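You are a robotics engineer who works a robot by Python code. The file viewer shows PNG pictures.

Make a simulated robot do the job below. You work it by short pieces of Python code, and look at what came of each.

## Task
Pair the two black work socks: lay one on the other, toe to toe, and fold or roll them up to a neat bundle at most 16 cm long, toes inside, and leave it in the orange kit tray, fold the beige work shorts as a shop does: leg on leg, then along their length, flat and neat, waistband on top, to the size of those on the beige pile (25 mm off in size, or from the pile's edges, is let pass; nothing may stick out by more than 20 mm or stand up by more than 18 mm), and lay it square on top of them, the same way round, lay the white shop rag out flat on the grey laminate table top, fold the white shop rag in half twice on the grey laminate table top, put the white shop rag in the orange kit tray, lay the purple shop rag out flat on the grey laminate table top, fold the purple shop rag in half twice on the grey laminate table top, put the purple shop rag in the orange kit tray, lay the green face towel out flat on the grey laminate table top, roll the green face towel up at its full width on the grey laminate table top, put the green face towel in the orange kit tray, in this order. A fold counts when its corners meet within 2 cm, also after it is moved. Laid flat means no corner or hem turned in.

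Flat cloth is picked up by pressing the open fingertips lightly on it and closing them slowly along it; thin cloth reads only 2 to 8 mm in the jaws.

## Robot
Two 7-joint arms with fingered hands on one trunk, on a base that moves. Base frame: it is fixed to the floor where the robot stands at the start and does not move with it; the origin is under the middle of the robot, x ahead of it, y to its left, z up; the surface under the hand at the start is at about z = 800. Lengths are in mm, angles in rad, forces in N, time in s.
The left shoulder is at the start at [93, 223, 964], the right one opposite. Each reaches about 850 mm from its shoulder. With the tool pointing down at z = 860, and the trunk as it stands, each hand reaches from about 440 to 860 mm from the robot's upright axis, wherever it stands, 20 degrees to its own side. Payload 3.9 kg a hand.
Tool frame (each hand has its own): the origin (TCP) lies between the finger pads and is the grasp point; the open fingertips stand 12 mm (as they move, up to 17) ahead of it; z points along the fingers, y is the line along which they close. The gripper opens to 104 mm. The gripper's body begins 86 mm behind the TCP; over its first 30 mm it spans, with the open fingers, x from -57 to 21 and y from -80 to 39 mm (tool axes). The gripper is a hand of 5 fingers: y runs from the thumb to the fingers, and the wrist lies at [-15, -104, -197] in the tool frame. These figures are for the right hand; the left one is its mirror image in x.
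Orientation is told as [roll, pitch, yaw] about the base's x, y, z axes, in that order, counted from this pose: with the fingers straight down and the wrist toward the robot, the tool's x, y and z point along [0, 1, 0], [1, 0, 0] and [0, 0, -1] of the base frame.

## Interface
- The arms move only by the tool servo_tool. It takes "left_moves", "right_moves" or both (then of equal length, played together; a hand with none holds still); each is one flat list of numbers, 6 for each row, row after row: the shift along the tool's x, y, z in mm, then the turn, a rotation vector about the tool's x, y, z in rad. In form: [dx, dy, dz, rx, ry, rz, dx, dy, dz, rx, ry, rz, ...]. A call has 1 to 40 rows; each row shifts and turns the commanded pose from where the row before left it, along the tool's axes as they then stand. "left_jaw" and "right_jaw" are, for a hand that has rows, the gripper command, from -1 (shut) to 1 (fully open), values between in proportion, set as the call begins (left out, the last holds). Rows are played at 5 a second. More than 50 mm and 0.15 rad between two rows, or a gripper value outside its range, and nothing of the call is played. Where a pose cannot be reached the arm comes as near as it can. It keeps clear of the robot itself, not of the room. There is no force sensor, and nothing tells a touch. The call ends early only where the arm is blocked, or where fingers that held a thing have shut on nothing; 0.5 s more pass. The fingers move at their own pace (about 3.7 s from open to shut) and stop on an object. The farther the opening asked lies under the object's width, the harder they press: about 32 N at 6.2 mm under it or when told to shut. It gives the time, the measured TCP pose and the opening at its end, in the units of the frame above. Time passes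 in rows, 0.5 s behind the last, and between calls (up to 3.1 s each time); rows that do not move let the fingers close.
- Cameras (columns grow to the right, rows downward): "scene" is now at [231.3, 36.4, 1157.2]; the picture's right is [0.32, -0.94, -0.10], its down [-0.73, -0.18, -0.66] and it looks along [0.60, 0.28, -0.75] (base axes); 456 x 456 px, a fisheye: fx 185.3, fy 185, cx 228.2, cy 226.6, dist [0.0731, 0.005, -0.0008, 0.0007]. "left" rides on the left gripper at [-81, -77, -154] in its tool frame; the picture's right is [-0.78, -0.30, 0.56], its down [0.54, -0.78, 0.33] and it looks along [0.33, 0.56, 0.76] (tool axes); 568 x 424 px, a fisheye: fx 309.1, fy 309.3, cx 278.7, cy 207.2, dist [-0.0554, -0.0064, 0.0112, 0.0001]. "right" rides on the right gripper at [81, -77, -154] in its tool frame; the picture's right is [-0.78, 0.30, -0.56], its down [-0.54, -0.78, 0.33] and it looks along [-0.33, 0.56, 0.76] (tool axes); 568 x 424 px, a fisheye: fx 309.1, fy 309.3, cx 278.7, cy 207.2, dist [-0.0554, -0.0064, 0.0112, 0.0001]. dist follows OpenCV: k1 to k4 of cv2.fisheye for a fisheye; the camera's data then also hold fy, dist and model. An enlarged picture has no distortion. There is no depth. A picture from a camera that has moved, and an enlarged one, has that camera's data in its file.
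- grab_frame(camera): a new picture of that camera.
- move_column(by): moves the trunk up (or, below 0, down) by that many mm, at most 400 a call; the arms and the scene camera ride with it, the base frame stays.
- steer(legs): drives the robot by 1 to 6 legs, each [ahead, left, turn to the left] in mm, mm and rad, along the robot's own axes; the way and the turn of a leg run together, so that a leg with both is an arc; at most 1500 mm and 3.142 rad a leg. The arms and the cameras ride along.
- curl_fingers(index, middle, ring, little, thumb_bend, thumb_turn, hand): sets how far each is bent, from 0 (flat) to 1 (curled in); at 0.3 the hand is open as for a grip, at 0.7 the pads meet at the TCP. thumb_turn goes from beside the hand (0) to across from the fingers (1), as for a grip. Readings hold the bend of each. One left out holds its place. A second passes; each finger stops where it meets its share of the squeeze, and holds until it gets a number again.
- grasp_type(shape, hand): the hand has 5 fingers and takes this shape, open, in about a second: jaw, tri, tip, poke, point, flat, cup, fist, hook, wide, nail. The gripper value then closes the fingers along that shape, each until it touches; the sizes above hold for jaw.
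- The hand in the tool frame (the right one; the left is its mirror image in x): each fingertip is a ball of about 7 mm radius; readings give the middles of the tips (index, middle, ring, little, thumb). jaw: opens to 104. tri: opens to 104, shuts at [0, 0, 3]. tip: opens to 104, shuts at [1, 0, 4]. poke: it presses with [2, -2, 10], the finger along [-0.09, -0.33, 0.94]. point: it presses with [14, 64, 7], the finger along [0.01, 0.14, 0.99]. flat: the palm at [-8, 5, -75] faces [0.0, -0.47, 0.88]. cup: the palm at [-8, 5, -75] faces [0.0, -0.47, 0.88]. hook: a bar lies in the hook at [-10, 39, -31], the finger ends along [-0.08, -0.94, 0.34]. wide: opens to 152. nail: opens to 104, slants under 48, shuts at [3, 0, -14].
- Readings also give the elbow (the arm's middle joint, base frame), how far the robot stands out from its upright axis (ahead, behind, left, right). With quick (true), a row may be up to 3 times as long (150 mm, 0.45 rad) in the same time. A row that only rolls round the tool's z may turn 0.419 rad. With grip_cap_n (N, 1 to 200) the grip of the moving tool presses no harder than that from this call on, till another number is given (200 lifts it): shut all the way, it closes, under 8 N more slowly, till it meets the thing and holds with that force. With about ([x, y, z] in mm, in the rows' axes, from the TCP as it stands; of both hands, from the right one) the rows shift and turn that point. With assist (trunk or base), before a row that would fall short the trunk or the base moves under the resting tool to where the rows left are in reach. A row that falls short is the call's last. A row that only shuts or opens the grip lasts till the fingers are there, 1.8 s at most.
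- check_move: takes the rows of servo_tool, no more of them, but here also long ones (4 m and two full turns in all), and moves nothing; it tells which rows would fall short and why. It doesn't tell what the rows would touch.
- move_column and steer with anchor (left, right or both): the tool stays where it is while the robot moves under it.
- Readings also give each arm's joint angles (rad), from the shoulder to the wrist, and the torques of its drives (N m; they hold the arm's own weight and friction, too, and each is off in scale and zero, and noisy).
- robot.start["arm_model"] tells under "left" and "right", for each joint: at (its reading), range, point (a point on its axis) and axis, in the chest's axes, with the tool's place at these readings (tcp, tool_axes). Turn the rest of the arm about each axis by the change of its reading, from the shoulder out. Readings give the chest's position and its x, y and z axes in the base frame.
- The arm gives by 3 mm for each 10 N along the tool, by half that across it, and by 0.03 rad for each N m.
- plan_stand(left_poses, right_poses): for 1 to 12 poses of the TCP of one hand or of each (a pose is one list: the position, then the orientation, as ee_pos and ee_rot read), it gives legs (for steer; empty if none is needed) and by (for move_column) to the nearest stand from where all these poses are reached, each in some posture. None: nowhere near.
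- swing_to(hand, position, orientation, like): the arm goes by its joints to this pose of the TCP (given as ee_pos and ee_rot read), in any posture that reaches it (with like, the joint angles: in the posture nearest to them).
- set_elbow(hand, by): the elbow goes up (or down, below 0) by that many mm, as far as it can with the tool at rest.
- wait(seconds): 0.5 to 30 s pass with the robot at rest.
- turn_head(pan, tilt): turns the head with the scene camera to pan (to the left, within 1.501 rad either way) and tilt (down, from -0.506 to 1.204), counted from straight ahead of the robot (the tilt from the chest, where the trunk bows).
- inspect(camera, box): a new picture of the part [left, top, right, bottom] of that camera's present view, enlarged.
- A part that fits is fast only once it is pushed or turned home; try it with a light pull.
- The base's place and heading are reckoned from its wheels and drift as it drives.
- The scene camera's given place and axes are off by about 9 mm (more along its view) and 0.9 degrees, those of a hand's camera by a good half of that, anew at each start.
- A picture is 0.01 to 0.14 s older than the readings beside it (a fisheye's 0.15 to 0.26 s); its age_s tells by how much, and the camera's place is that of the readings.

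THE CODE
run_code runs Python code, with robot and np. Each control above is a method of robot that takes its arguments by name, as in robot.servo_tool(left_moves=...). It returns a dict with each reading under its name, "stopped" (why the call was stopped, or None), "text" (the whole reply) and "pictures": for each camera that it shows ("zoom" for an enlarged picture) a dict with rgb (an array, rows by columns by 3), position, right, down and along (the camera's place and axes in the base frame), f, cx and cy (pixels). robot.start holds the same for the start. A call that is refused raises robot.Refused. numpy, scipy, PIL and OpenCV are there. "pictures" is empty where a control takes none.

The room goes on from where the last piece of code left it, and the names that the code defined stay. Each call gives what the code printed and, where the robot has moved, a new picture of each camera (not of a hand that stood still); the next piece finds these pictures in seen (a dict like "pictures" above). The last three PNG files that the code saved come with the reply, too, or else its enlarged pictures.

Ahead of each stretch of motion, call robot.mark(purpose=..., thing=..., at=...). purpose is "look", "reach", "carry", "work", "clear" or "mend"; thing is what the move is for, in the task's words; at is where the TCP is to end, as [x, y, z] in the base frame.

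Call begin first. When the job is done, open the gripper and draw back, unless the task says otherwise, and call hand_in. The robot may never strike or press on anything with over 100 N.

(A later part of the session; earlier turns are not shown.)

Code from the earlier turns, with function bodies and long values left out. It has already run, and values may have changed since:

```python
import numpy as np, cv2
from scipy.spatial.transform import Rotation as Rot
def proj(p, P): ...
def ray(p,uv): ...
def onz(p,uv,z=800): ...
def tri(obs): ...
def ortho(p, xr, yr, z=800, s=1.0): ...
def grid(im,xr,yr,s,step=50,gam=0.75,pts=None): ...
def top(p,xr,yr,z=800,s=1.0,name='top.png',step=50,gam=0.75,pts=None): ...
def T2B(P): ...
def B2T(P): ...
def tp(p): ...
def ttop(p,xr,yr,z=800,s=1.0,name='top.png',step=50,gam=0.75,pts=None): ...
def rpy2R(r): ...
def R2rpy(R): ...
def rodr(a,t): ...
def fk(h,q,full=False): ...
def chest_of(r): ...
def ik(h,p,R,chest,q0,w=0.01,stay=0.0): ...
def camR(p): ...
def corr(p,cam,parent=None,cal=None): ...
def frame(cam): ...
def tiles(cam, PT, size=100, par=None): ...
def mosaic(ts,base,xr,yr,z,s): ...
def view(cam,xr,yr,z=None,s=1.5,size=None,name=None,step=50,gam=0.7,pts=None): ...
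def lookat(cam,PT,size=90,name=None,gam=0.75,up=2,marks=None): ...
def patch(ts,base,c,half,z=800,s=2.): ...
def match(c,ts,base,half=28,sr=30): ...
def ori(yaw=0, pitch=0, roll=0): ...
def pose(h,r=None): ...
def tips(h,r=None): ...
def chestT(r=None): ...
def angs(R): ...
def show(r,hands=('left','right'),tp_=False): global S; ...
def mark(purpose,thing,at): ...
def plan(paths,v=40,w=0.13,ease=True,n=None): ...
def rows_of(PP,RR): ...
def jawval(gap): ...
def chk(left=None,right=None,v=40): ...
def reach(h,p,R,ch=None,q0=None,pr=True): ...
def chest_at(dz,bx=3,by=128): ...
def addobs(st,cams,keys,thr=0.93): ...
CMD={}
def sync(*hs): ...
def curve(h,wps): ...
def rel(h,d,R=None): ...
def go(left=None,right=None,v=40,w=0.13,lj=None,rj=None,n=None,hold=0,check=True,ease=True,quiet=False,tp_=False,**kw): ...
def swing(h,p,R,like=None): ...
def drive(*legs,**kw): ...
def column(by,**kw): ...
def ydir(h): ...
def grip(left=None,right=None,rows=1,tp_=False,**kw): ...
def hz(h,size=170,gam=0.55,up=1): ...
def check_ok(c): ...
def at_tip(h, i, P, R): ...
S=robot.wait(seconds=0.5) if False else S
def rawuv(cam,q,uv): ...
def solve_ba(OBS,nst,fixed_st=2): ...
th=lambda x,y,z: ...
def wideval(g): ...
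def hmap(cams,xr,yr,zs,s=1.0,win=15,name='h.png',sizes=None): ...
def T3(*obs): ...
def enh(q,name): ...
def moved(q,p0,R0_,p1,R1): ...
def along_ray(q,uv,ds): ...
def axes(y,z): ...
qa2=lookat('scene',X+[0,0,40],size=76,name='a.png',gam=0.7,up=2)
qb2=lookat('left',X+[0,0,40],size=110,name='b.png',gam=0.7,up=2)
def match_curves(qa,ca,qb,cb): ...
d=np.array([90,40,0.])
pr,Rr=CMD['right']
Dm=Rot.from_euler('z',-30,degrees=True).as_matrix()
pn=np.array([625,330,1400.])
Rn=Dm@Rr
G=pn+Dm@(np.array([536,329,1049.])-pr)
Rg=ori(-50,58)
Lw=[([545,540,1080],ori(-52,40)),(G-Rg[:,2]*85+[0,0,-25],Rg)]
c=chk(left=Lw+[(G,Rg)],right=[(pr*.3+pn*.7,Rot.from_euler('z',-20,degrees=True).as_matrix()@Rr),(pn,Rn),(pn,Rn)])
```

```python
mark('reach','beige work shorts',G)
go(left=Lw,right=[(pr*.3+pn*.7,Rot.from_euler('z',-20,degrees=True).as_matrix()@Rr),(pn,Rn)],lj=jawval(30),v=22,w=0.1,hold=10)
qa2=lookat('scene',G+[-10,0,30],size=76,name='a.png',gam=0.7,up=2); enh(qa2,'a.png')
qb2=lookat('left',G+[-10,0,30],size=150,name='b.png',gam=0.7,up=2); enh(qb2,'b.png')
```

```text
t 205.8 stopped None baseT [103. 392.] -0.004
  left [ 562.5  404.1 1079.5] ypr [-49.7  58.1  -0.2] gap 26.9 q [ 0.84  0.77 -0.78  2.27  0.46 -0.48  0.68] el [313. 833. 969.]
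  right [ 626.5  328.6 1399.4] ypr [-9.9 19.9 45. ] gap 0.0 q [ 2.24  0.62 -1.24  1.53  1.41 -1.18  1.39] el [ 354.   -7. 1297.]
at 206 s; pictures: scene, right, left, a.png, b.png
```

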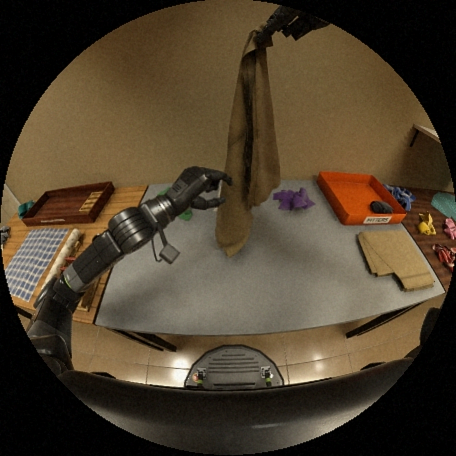

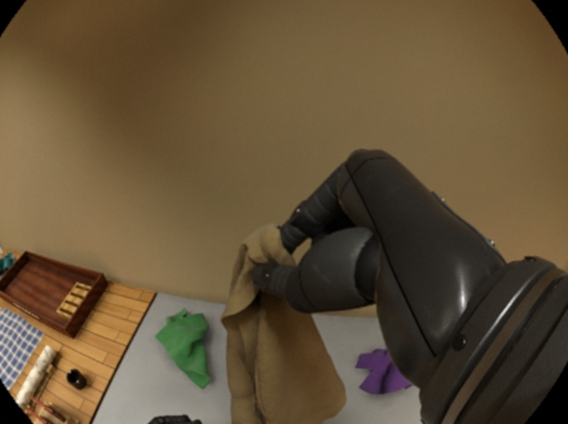

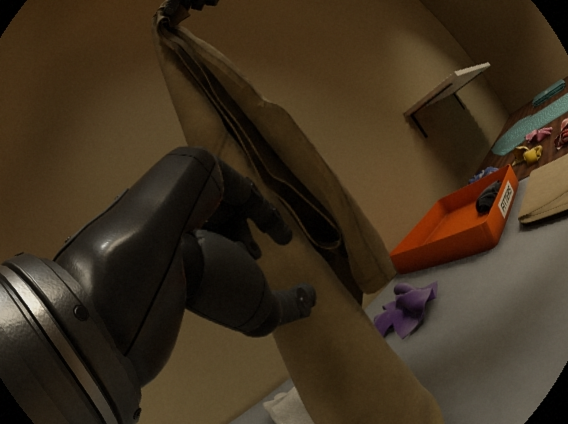

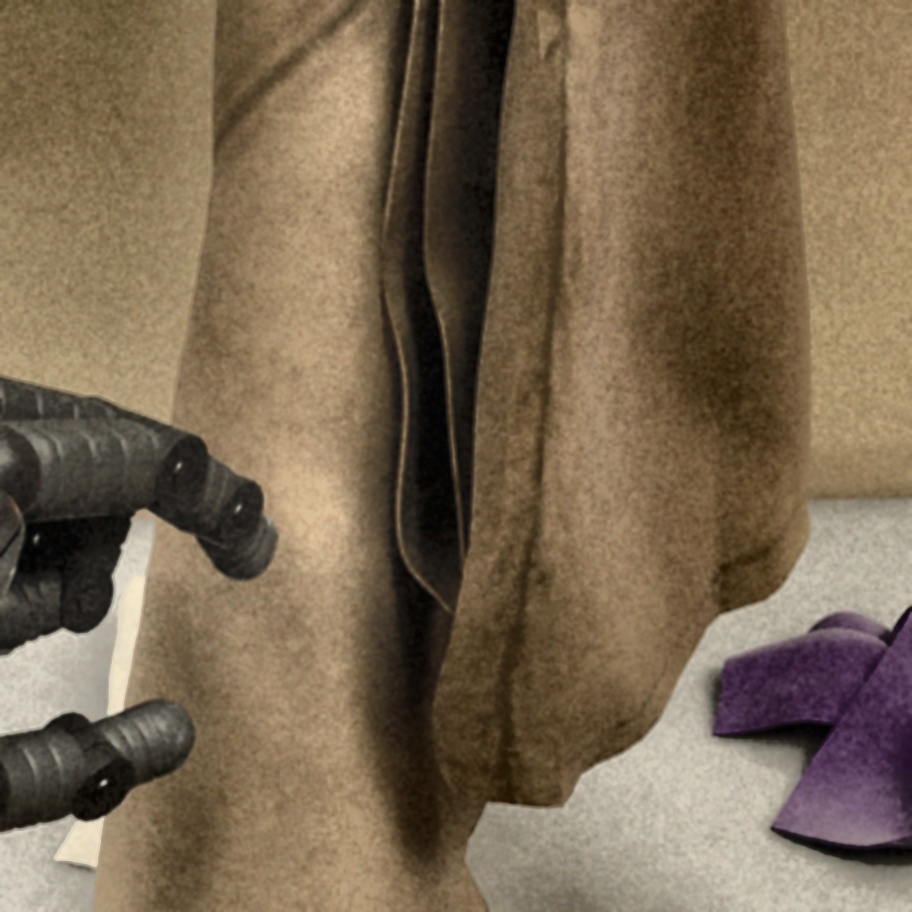

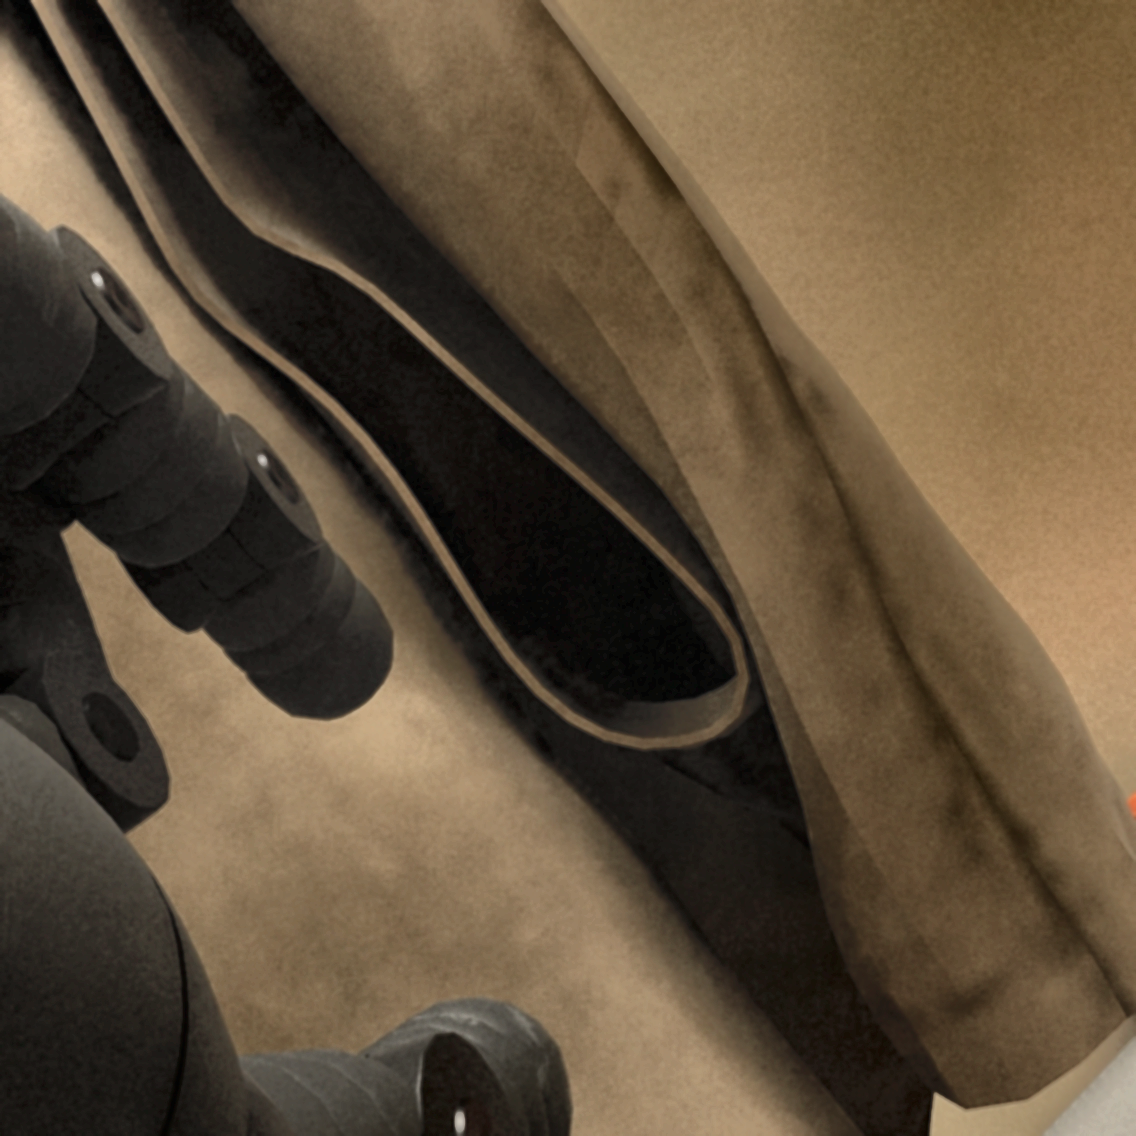

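```python
print('right lip'); match_curves(qa2,[(430,285),(448,370),(458,480),(466,560)],qb2,[(100,0),(250,228),(340,265),(500,405),(640,530),(720,610),(742,660),(738,710)])
print('left lip'); match_curves(qa2,[(385,290),(405,380),(400,500),(405,560),(430,592),(450,612)],qb2,[(40,0),(195,295),(300,380),(390,475),(480,620),(545,695),(610,737),(660,745),(710,733),(738,710)])
print('leg A'); match_curves(qa2,[(350,500),(350,600)],qb2,[(300,430),(420,580),(560,780),(700,930)])
print('leg B'); match_curves(qa2,[(522,560),(510,700)],qb2,[(750,300),(830,460),(900,640),(1020,840),(1130,1015)])
print(tips('left')[[0,4]])
```

```text
right lip
(430, 285) [277. 239.] [ 601.8  354.3 1136.6] 0.0
(448, 370) [403. 320.] [ 596.   350.1 1120.8] 0.1
(458, 480) [558. 457.] [ 590.   347.  1098.5] 0.1
(466, 560) [680. 570.] [ 586.2  344.5 1080.8] 0.0
left lip
(385, 290) [218. 314.] [ 607.2  363.1 1133.1] 0.1
(405, 380) [352. 435.] [ 605.9  357.9 1113.3] 0.0
(400, 500) [496. 639.] [ 604.3  357.8 1085. ] 0.0
(405, 560) [587. 722.] [ 600.2  356.3 1071.9] 0.0
(430, 592) [670. 743.] [ 597.5  350.4 1064.9] 0.0
(450, 612) [730. 716.] [ 590.5  346.5 1064.3] 0.0
leg A
(350, 500) [430. 594.] [ 590.6  370.  1093.8] 0.0
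(350, 600) [571. 792.] [ 589.9  369.3 1068.6] 0.0
leg B
(522, 560) [771. 342.] [ 562.7  336.5 1096.4] 0.0
(510, 700) [959. 738.] [ 576.5  333.2 1049.9] 0.1
[[ 572.38  392.9  1094.73]
 [ 555.88  411.43 1059.05]]
at 206 s; pictures: none, as the robot has not moved
```

```python
Rg=ori(-52,70); G=np.array([603,339,1063.]); dv=np.array([.6,-.8,0])
go(left=[(G-dv*50+[0,0,5],Rg),(G-dv*22+[0,0,3],Rg),(G,Rg)],lj=jawval(25),v=14,w=0.08,hold=4)
qa2=lookat('scene',G+[-10,0,10],size=60,name='a.png',gam=0.6,up=1)
qb2=hz('left',size=150,gam=0.5)
```

```text
t 209.0 stopped None baseT [103. 392.] -0.004
  left [ 603.4  339.1 1063.3] ypr [-51.9  70.   -0.1] gap 23.6 q [ 0.73  0.48 -0.79  2.01  0.25 -0.21  0.58] el [325. 752. 908.]
at 210 s; pictures: scene, left, a.png, z_left.png
```

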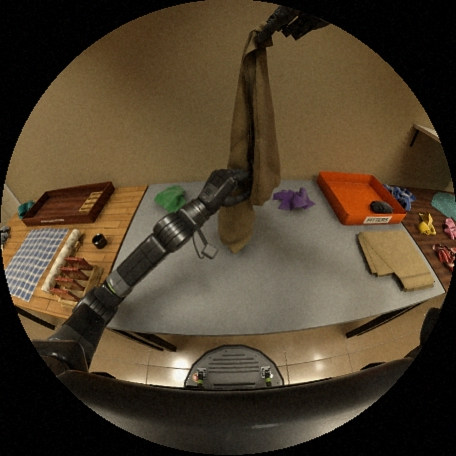

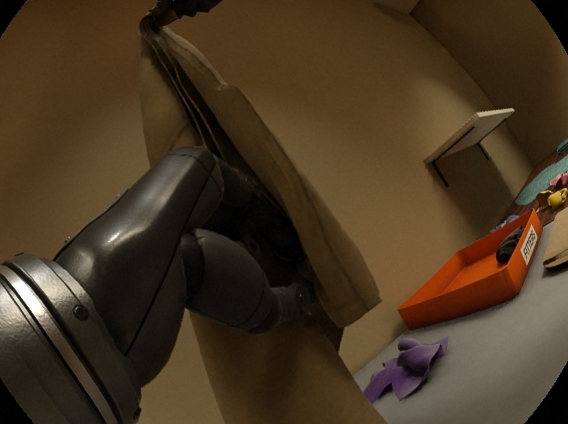

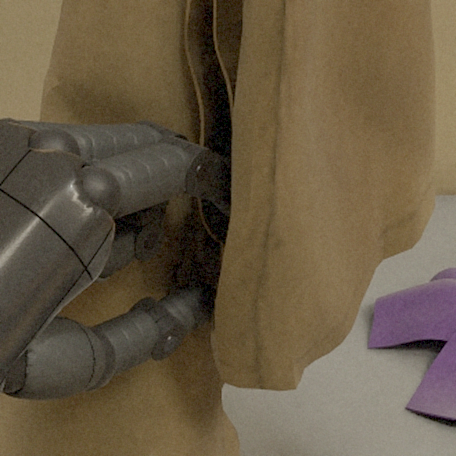

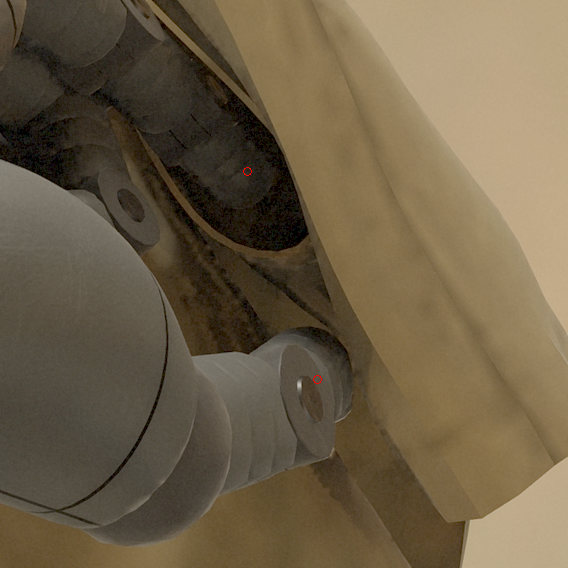

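```python
go(left=[rel('left',dv*7+[0,0,-2])],n=2,lj=-1,hold=6,ease=False,tp_=True,grip_cap_n=24)
qb2=hz('left',size=150,gam=0.5)
```

```text
t 213.0 stopped None baseT [103. 392.] -0.004
  left [ 607.3  333.  1061.4] ypr [-51.9  70.   -0.1] gap 0.0 q [ 0.74  0.46 -0.8   1.99  0.25 -0.21  0.58] el [328. 746. 907.]
    tips [[-2.2, 4.0, 5.0], [8.8, -2.3, -54.0], [25.4, -6.6, -62.3], [35.9, -8.2, -67.5], [0.1, -7.6, 3.3]] bend [0.69, 0.97, 0.99, 1.0, 0.7, 1.0] tq [12.2, 1.0, 4.35, 5.12, -0.16, 1.25, 0.03]
at 213 s; pictures: scene, left, z_left.png
```

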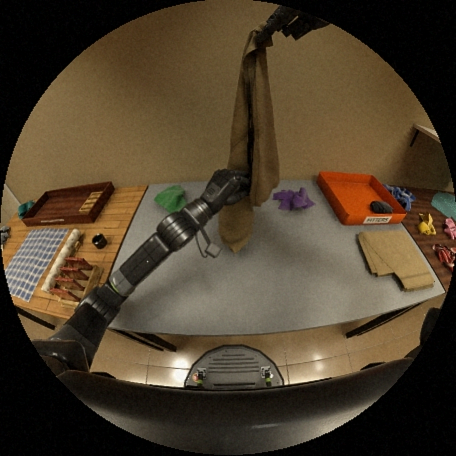

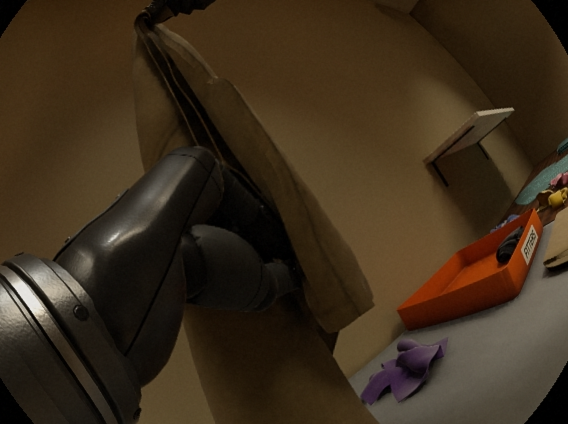

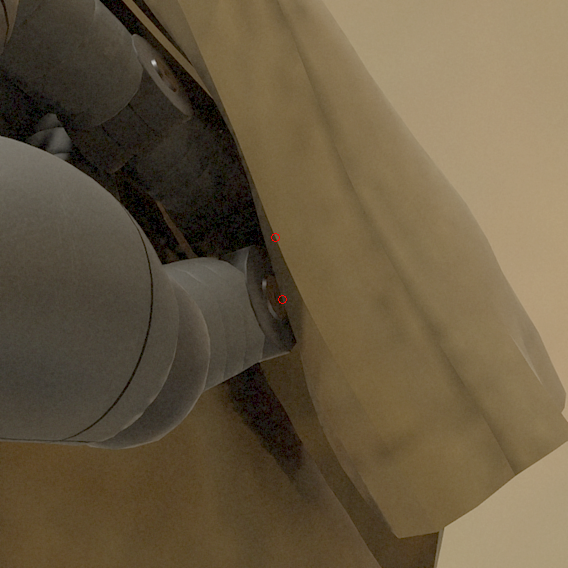

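```python
Lw=[([572,410,1085],ori(-55,60)),([560,515,1200],ori(-70,40)),([570,565,1335],ori(-82,25))]
Rw=[([620,305,1395],ori(-5,27,38)),([600,262,1385],ori(8,42,22)),([570,235,1340],ori(20,55,8))]
for (p,R) in Lw: reach('left',p,R,q0=S['left_joint angles'])
for (p,R) in Rw: reach('right',p,R,q0=S['right_joint angles'])
mark('work','beige work shorts',[570,565,1335])
go(left=Lw,right=Rw,v=22,w=0.09,hold=10)
qa=lookat('scene',[570,400,1100],size=230,name='a.png',gam=0.7,up=2)
hz('left',size=260,gam=0.6); hz('right',size=260,gam=0.6)
```

```text
left [ 572  410 1085] [-55.  60.  -0.] q [ 0.85  0.81 -0.77  2.18  0.81 -0.31  0.38] err 0.0 0.0 el [309. 840. 978.]
left [ 560  515 1200] [-70.  40.   0.] q [ 1.2   0.78 -0.38  1.84  1.87 -1.18 -0.29] err 0.0 0.0 el [ 355.  838. 1051.]
left [ 570  565 1335] [-82.  25.  -0.] q [ 1.96  0.66 -0.85  1.09  2.2  -1.66 -0.54] err 0.0 0.0 el [ 382.  801. 1231.]
right [ 620  305 1395] [-5. 27. 38.] q [ 2.12  0.64 -1.06  1.59  1.29 -1.27  1.21] err 0.0 0.0 el [ 367.  -16. 1268.]
right [ 600  262 1385] [ 8. 42. 22.] q [ 2.03  0.8  -0.97  1.79  1.22 -1.19  0.94] err 0.0 0.0 el [ 348.  -57. 1235.]
right [ 570  235 1340] [20. 55.  8.] q [ 1.8   1.02 -0.86  2.12  1.04 -1.01  0.9 ] err 0.0 0.0 el [ 310. -105. 1175.]
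t 220.0 stopped None baseT [103. 392.] -0.004
  left [ 570.1  564.9 1335.1] ypr [-81.9  25.1   0.1] gap 0.0 q [ 2.6   0.7  -2.17  1.1  -0.04  1.39  2.14] el [ 291.  811. 1344.]
  right [ 570.8  234.6 1339.9] ypr [19.9 54.8  7.9] gap 0.0 q [ 2.09  1.11 -1.21  2.12  1.06 -0.85  1.  ] el [ 271. -117. 1212.]
at 222 s; pictures: scene, right, left, a.png, z_left.png, z_right.png
```

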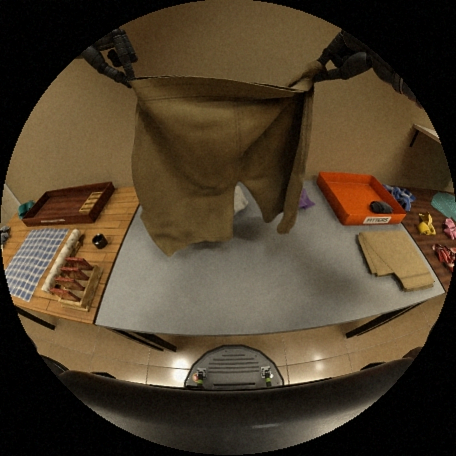

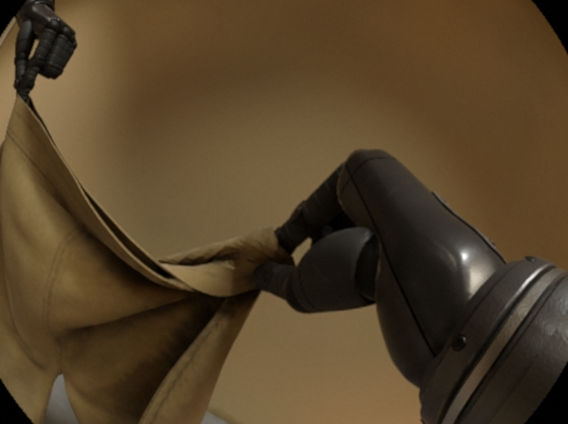

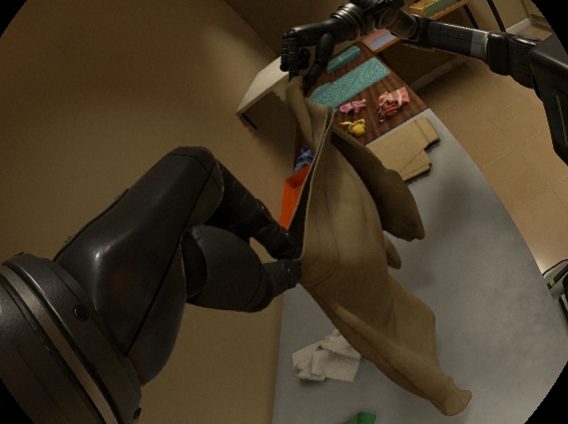

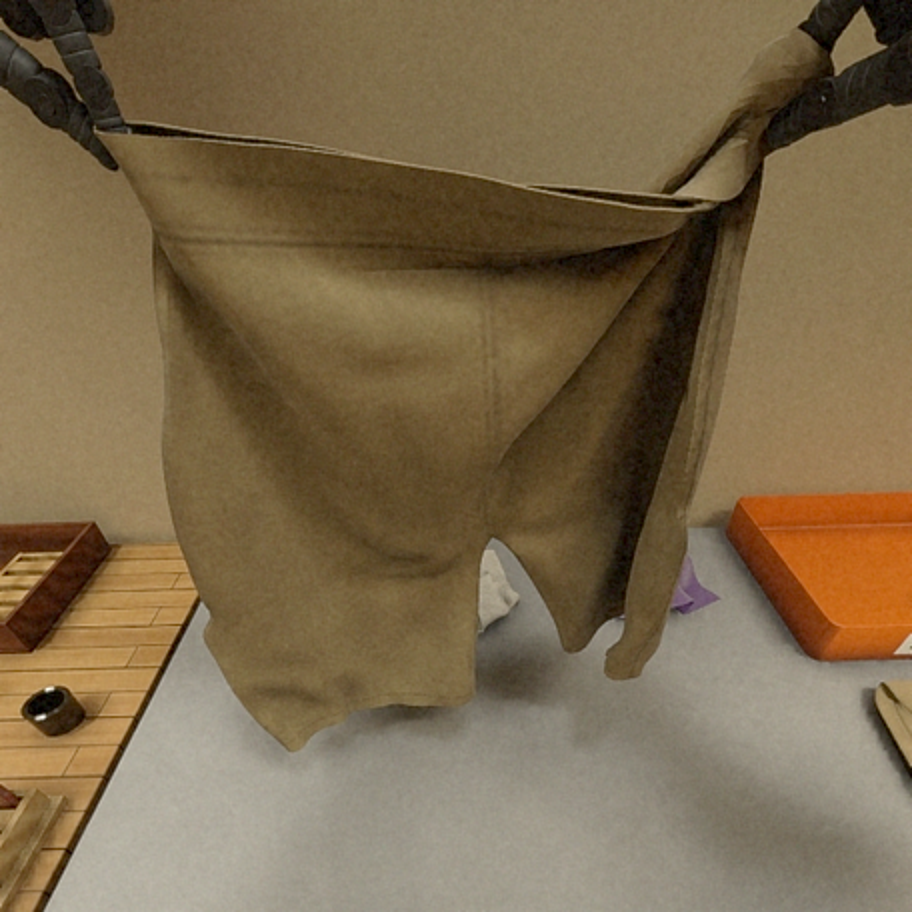

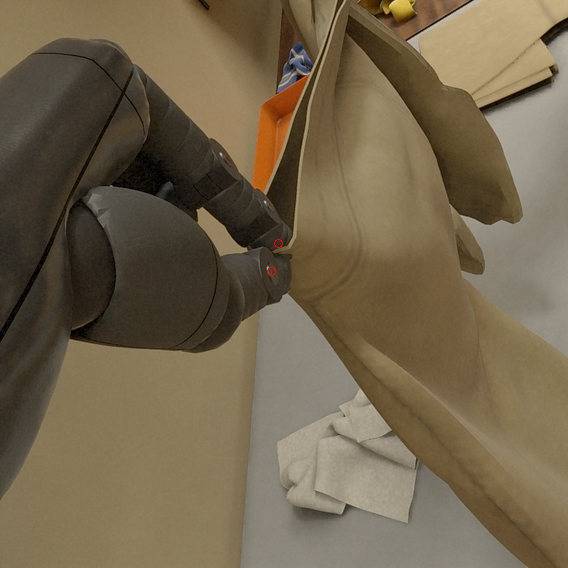

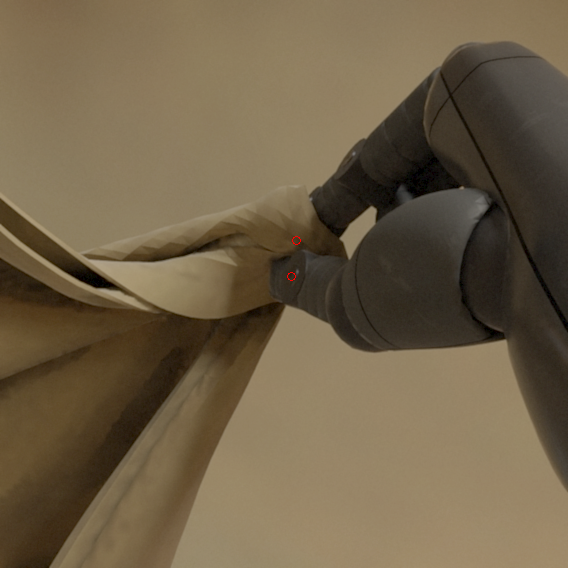

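```python
qb=lookat('left',[570,420,950],size=300,name='b.png',gam=0.7,up=2)
qa=lookat('scene',[570,400,950],size=130,name='a.png',gam=0.7,up=2)
c=chest_at(150,45,290)
for p,R in(([265,457,1230],ori(-90,10)),([265,457,1130],ori(-90,0)),([400,457,1030],ori(-85,0)),([745,457,830],ori(-55,12)),([745,457,830],ori(-70,12))): reach('left',p,R,c,q0=S['left_joint angles'])
for p,R in(([265,122,1230],ori(55,5)),([265,122,1130],ori(55,0)),([400,122,1030],ori(40,0)),([745,122,835],ori(20,0))): reach('right',p,R,c,q0=S['right_joint angles'])
```

```text
left [ 265  457 1230] [-90.  10.   0.] q [ 2.35  1.22 -1.31  2.1  -0.48  1.4   2.81] err 0.0 0.0 el [ 173.  812. 1224.]
left [ 265  457 1130] [-90.  -0.   0.] q [ 2.24  1.26 -1.4   2.34 -0.67  1.33  2.81] err 0.0 0.0 el [ 172.  817. 1205.]
left [ 400  457 1030] [-85.  -0.   0.] q [ 1.92  1.14 -1.58  2.11 -1.02  1.15  2.6 ] err 0.0 0.0 el [ 225.  801. 1178.]
left [745 457 830] [-55.  12.   0.] q [ 1.35  0.37 -1.31  0.55 -1.09  0.9   2.02] err 0.0 0.0 el [ 378.  613. 1051.]
left [745 457 830] [-70.  12.   0.] q [ 1.42  0.19 -1.43  0.14 -0.82  1.19  1.6 ] err 14.0 0.03 el [ 395.  555. 1067.]
right [ 265  122 1230] [55.  5.  0.] q [ 2.17  1.1  -0.86  2.22  2.27 -1.57  0.52] err 0.0 0.0 el [ 210. -221. 1226.]
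right [ 265  122 1130] [55. -0.  0.] q [ 1.99  1.23 -0.91  2.48  2.17 -1.44  0.5 ] err 1.1 0.0 el [ 190. -239. 1187.]
right [ 400  122 1030] [40. -0.  0.] q [ 1.73  1.17 -1.28  2.39  1.53 -1.25  0.58] err 0.0 0.0 el [ 221. -230. 1152.]
right [745 122 835] [20. -0.  0.] q [ 1.28  0.38 -1.11  0.91  1.04 -0.96  0.11] err 0.0 0.0 el [ 371.  -41. 1031.]
at 226 s; pictures: b.png, a.png
```

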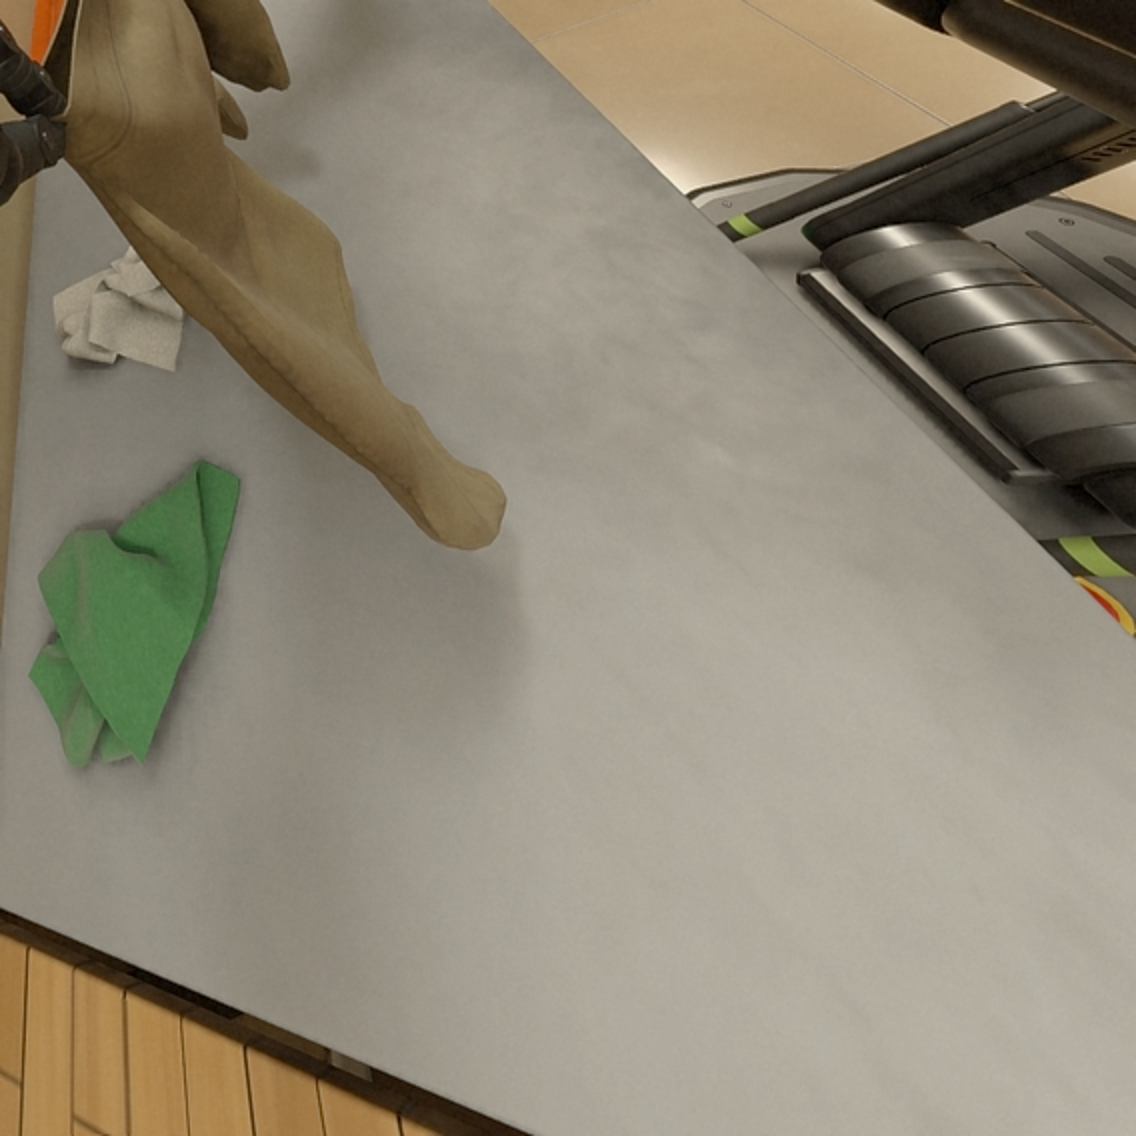

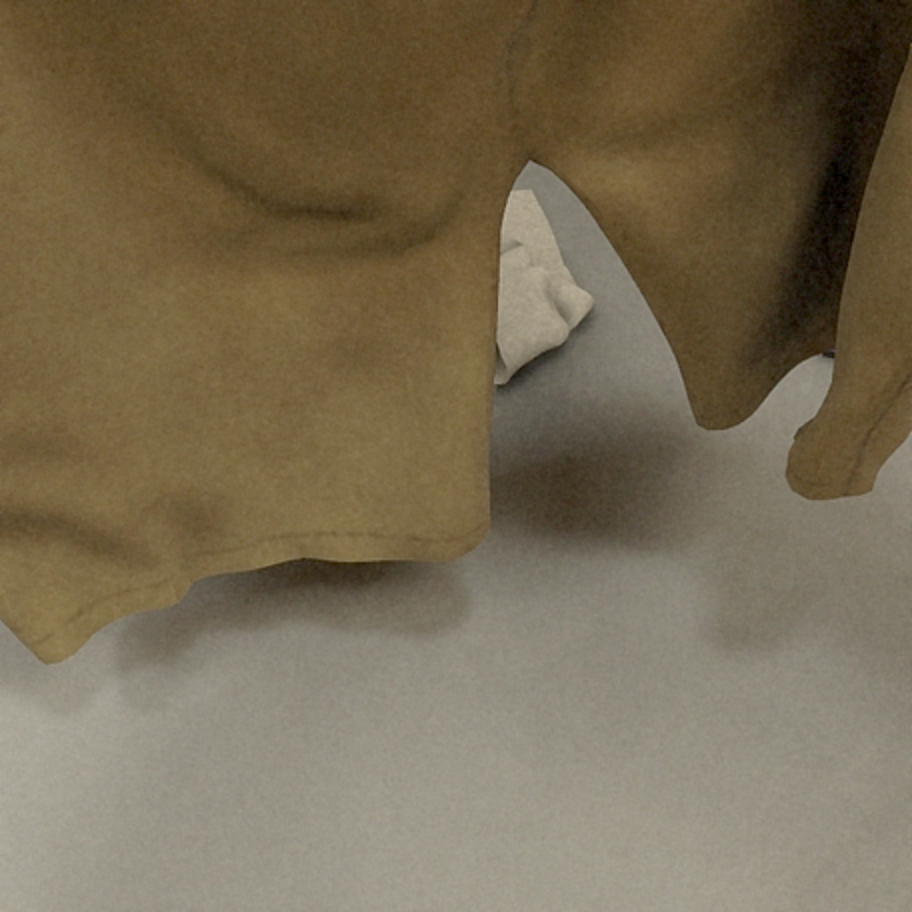

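```python
mark('carry','beige work shorts',[265,457,1180])
drive([-62,-100,0])
yc=290
go(left=[([370,yc+167,1340],ori(-88,18)),([262,yc+167,1330],ori(-90,12)),([255,yc+167,1170],ori(-90,5))],right=[([370,yc-167,1340],ori(42,28,4)),([262,yc-167,1330],ori(58,8)),([255,yc-167,1170],ori(62,-5))],v=25,hold=4)
qa=lookat('right',[300,290,900],size=400,name='a.png',gam=0.7,up=1)
qb=lookat('left',[300,290,900],size=400,name='b.png',gam=0.7,up=1)
```

```text
t 227.7 stopped None baseT [ 37. 290.] -0.002
  left [ 507.6  465.7 1335. ] ypr [-81.8  25.1   0.1] gap 0.0 q [ 2.6   0.7  -2.17  1.1  -0.04  1.39  2.14] el [ 228.  712. 1344.]
  right [ 509.1  134.7 1339.6] ypr [20.  54.8  7.9] gap 0.0 q [ 2.09  1.11 -1.21  2.12  1.06 -0.85  1.  ] el [ 210. -217. 1211.]
t 232.3 stopped None baseT [ 37. 290.] -0.002
  left [ 253.2  457.3 1169.7] ypr [-90.    5.    0.1] gap 0.0 q [ 2.58  1.26 -1.69  2.26 -0.52  1.29  2.73] el [ 140.  821. 1229.]
  right [ 253.2  123.4 1170.5] ypr [62.1 -5.1 -0. ] gap 0.0 q [ 2.22  1.14 -1.1   2.32  2.31 -1.51  0.35] el [ 191. -222. 1227.]
at 233 s; pictures: scene, right, left, a.png, b.png
```

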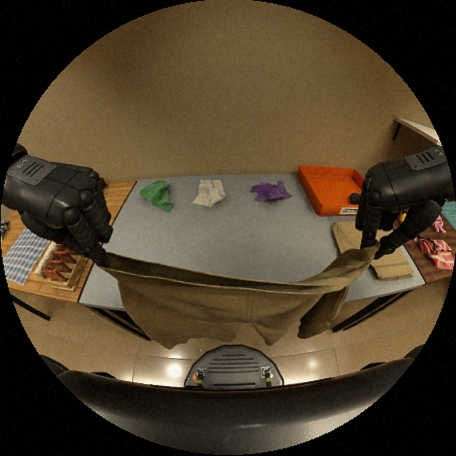

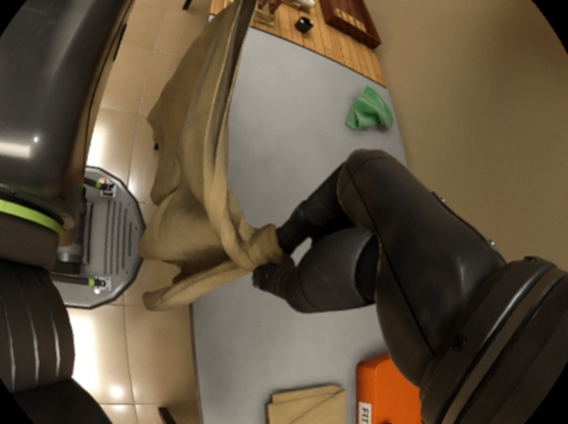

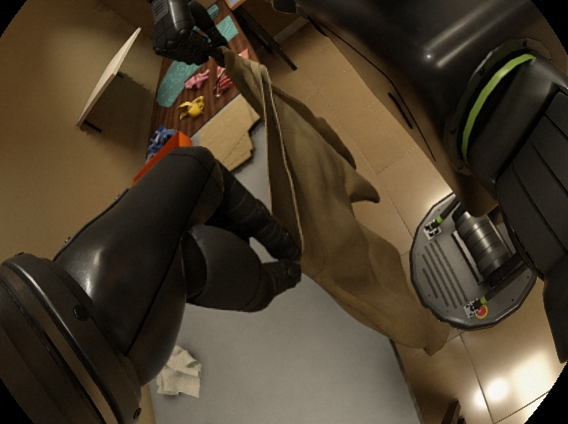

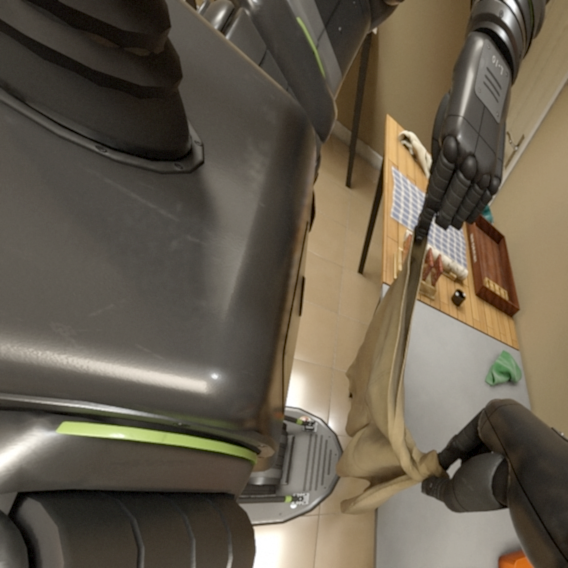

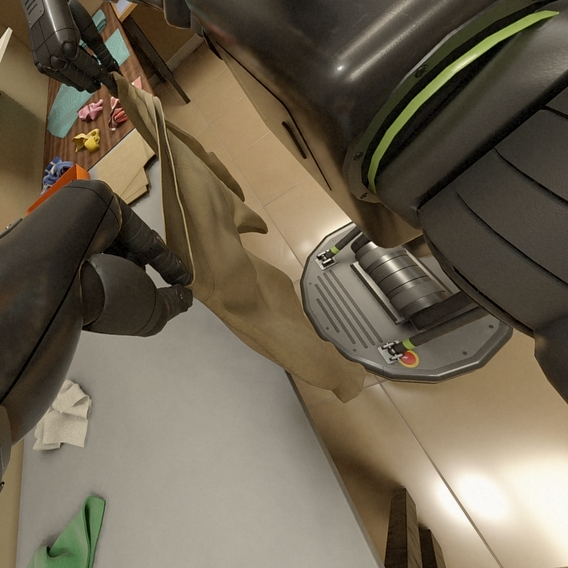

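```python
P=[(315,1070),(390,965),(480,890),(600,858),(738,836)]
LR=[ori(-90,2),ori(-88,0),ori(-82,0),ori(-70,3),ori(-55,10)]; RR=[ori(65,-8),ori(62,-8),ori(50,-8),ori(35,-8),ori(22,-5)]
mark('carry','beige work shorts',[738,457,836])
go(left=[([x,yc+168,z],R) for (x,z),R in zip(P,LR)],right=[([x,yc-168,z+8],R) for (x,z),R in zip(P,RR)],v=24,hold=4)
view('scene',(230,830),(-80,680),s=1.5,z=804,name='a.png')
hz('right',size=260,gam=0.6); hz('left',size=260,gam=0.6)
```

```text
t 240.7 stopped None baseT [ 37. 290.] -0.002
  left [738.3 458.4 836. ] ypr [-55.2   9.9   0.2] gap 0.0 q [ 1.5   0.37 -1.78  0.56 -0.65  0.82  1.97] el [ 377.  615. 1088.]
  right [738.9 123.4 844.6] ypr [22.1 -5.1  0.1] gap 0.0 q [ 1.48  0.35 -1.51  0.76  1.45 -0.9   0.03] el [ 378.  -26. 1087.]
at 241 s; pictures: scene, right, left, a.png, z_right.png, z_left.png
```

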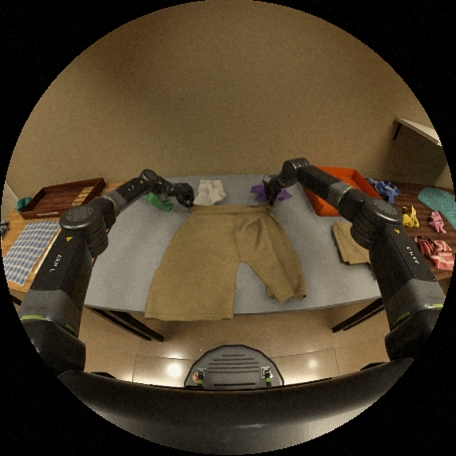

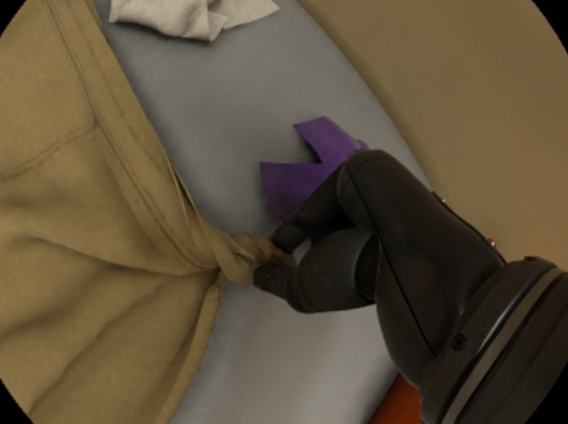

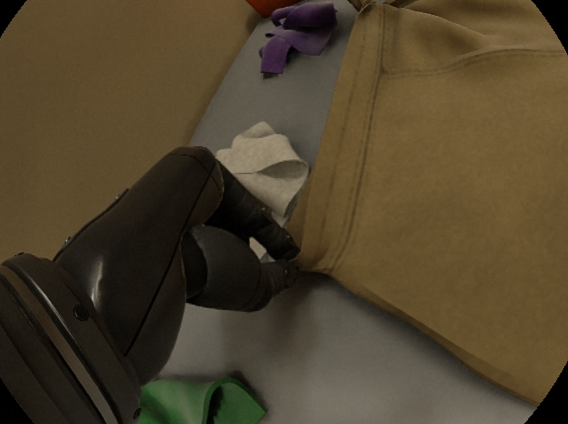

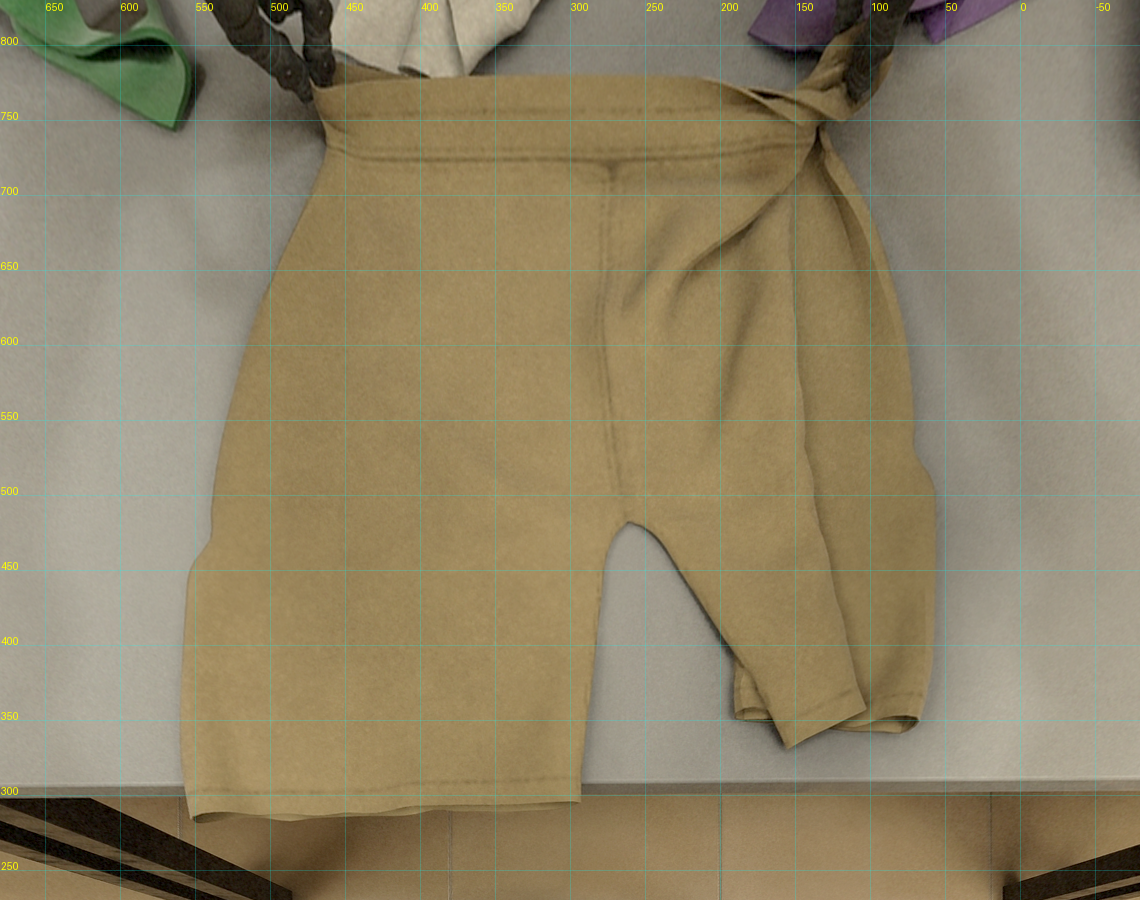

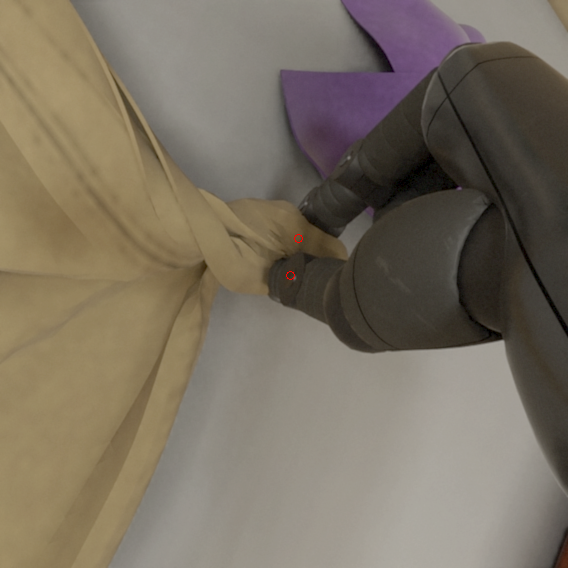

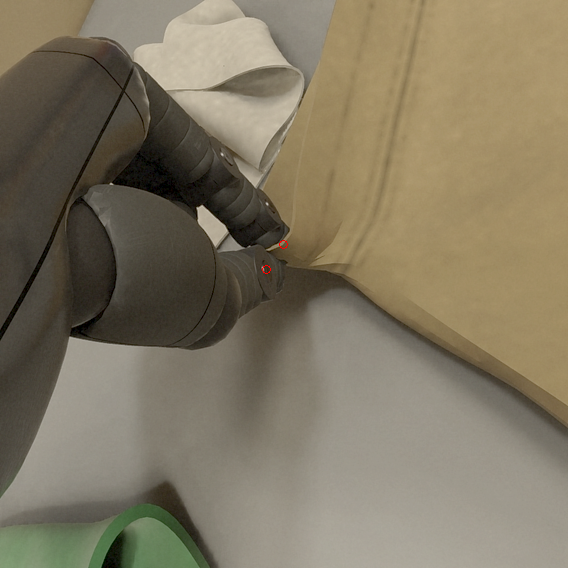

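```python
mark('clear','beige work shorts',[700,70,900])
go(right=[([730,118,835],ori(22,-5))],n=7,rj=jawval(50),hold=2,ease=False)
go(right=[([735,100,875],ori(30,0)),([700,60,915],ori(55,0))],v=25,hold=4)
view('scene',(230,830),(-80,680),s=1.5,z=804,name='a.png')
qb=lookat('right',[700,140,810],size=200,name='b.png',gam=0.6,up=2)
qa=lookat('scene',[700,140,810],size=60,name='c.png',gam=0.6,up=2)
```

```text
t 242.7 stopped None baseT [ 37. 290.] -0.002
  right [730.6 118.8 834.9] ypr [22.1 -5.1  0.1] gap 50.5 q [ 1.46  0.39 -1.52  0.83  1.42 -0.89  0.07] el [ 374.  -38. 1082.]
t 245.0 stopped None baseT [ 37. 290.] -0.002
  right [700.1  60.7 914.5] ypr [54.9  0.1 -0.1] gap 50.5 q [ 1.49  0.57 -1.3   0.85  1.79 -1.14 -0.78] el [ 352.  -92. 1100.]
at 245 s; pictures: scene, right, a.png, b.png, c.png
```

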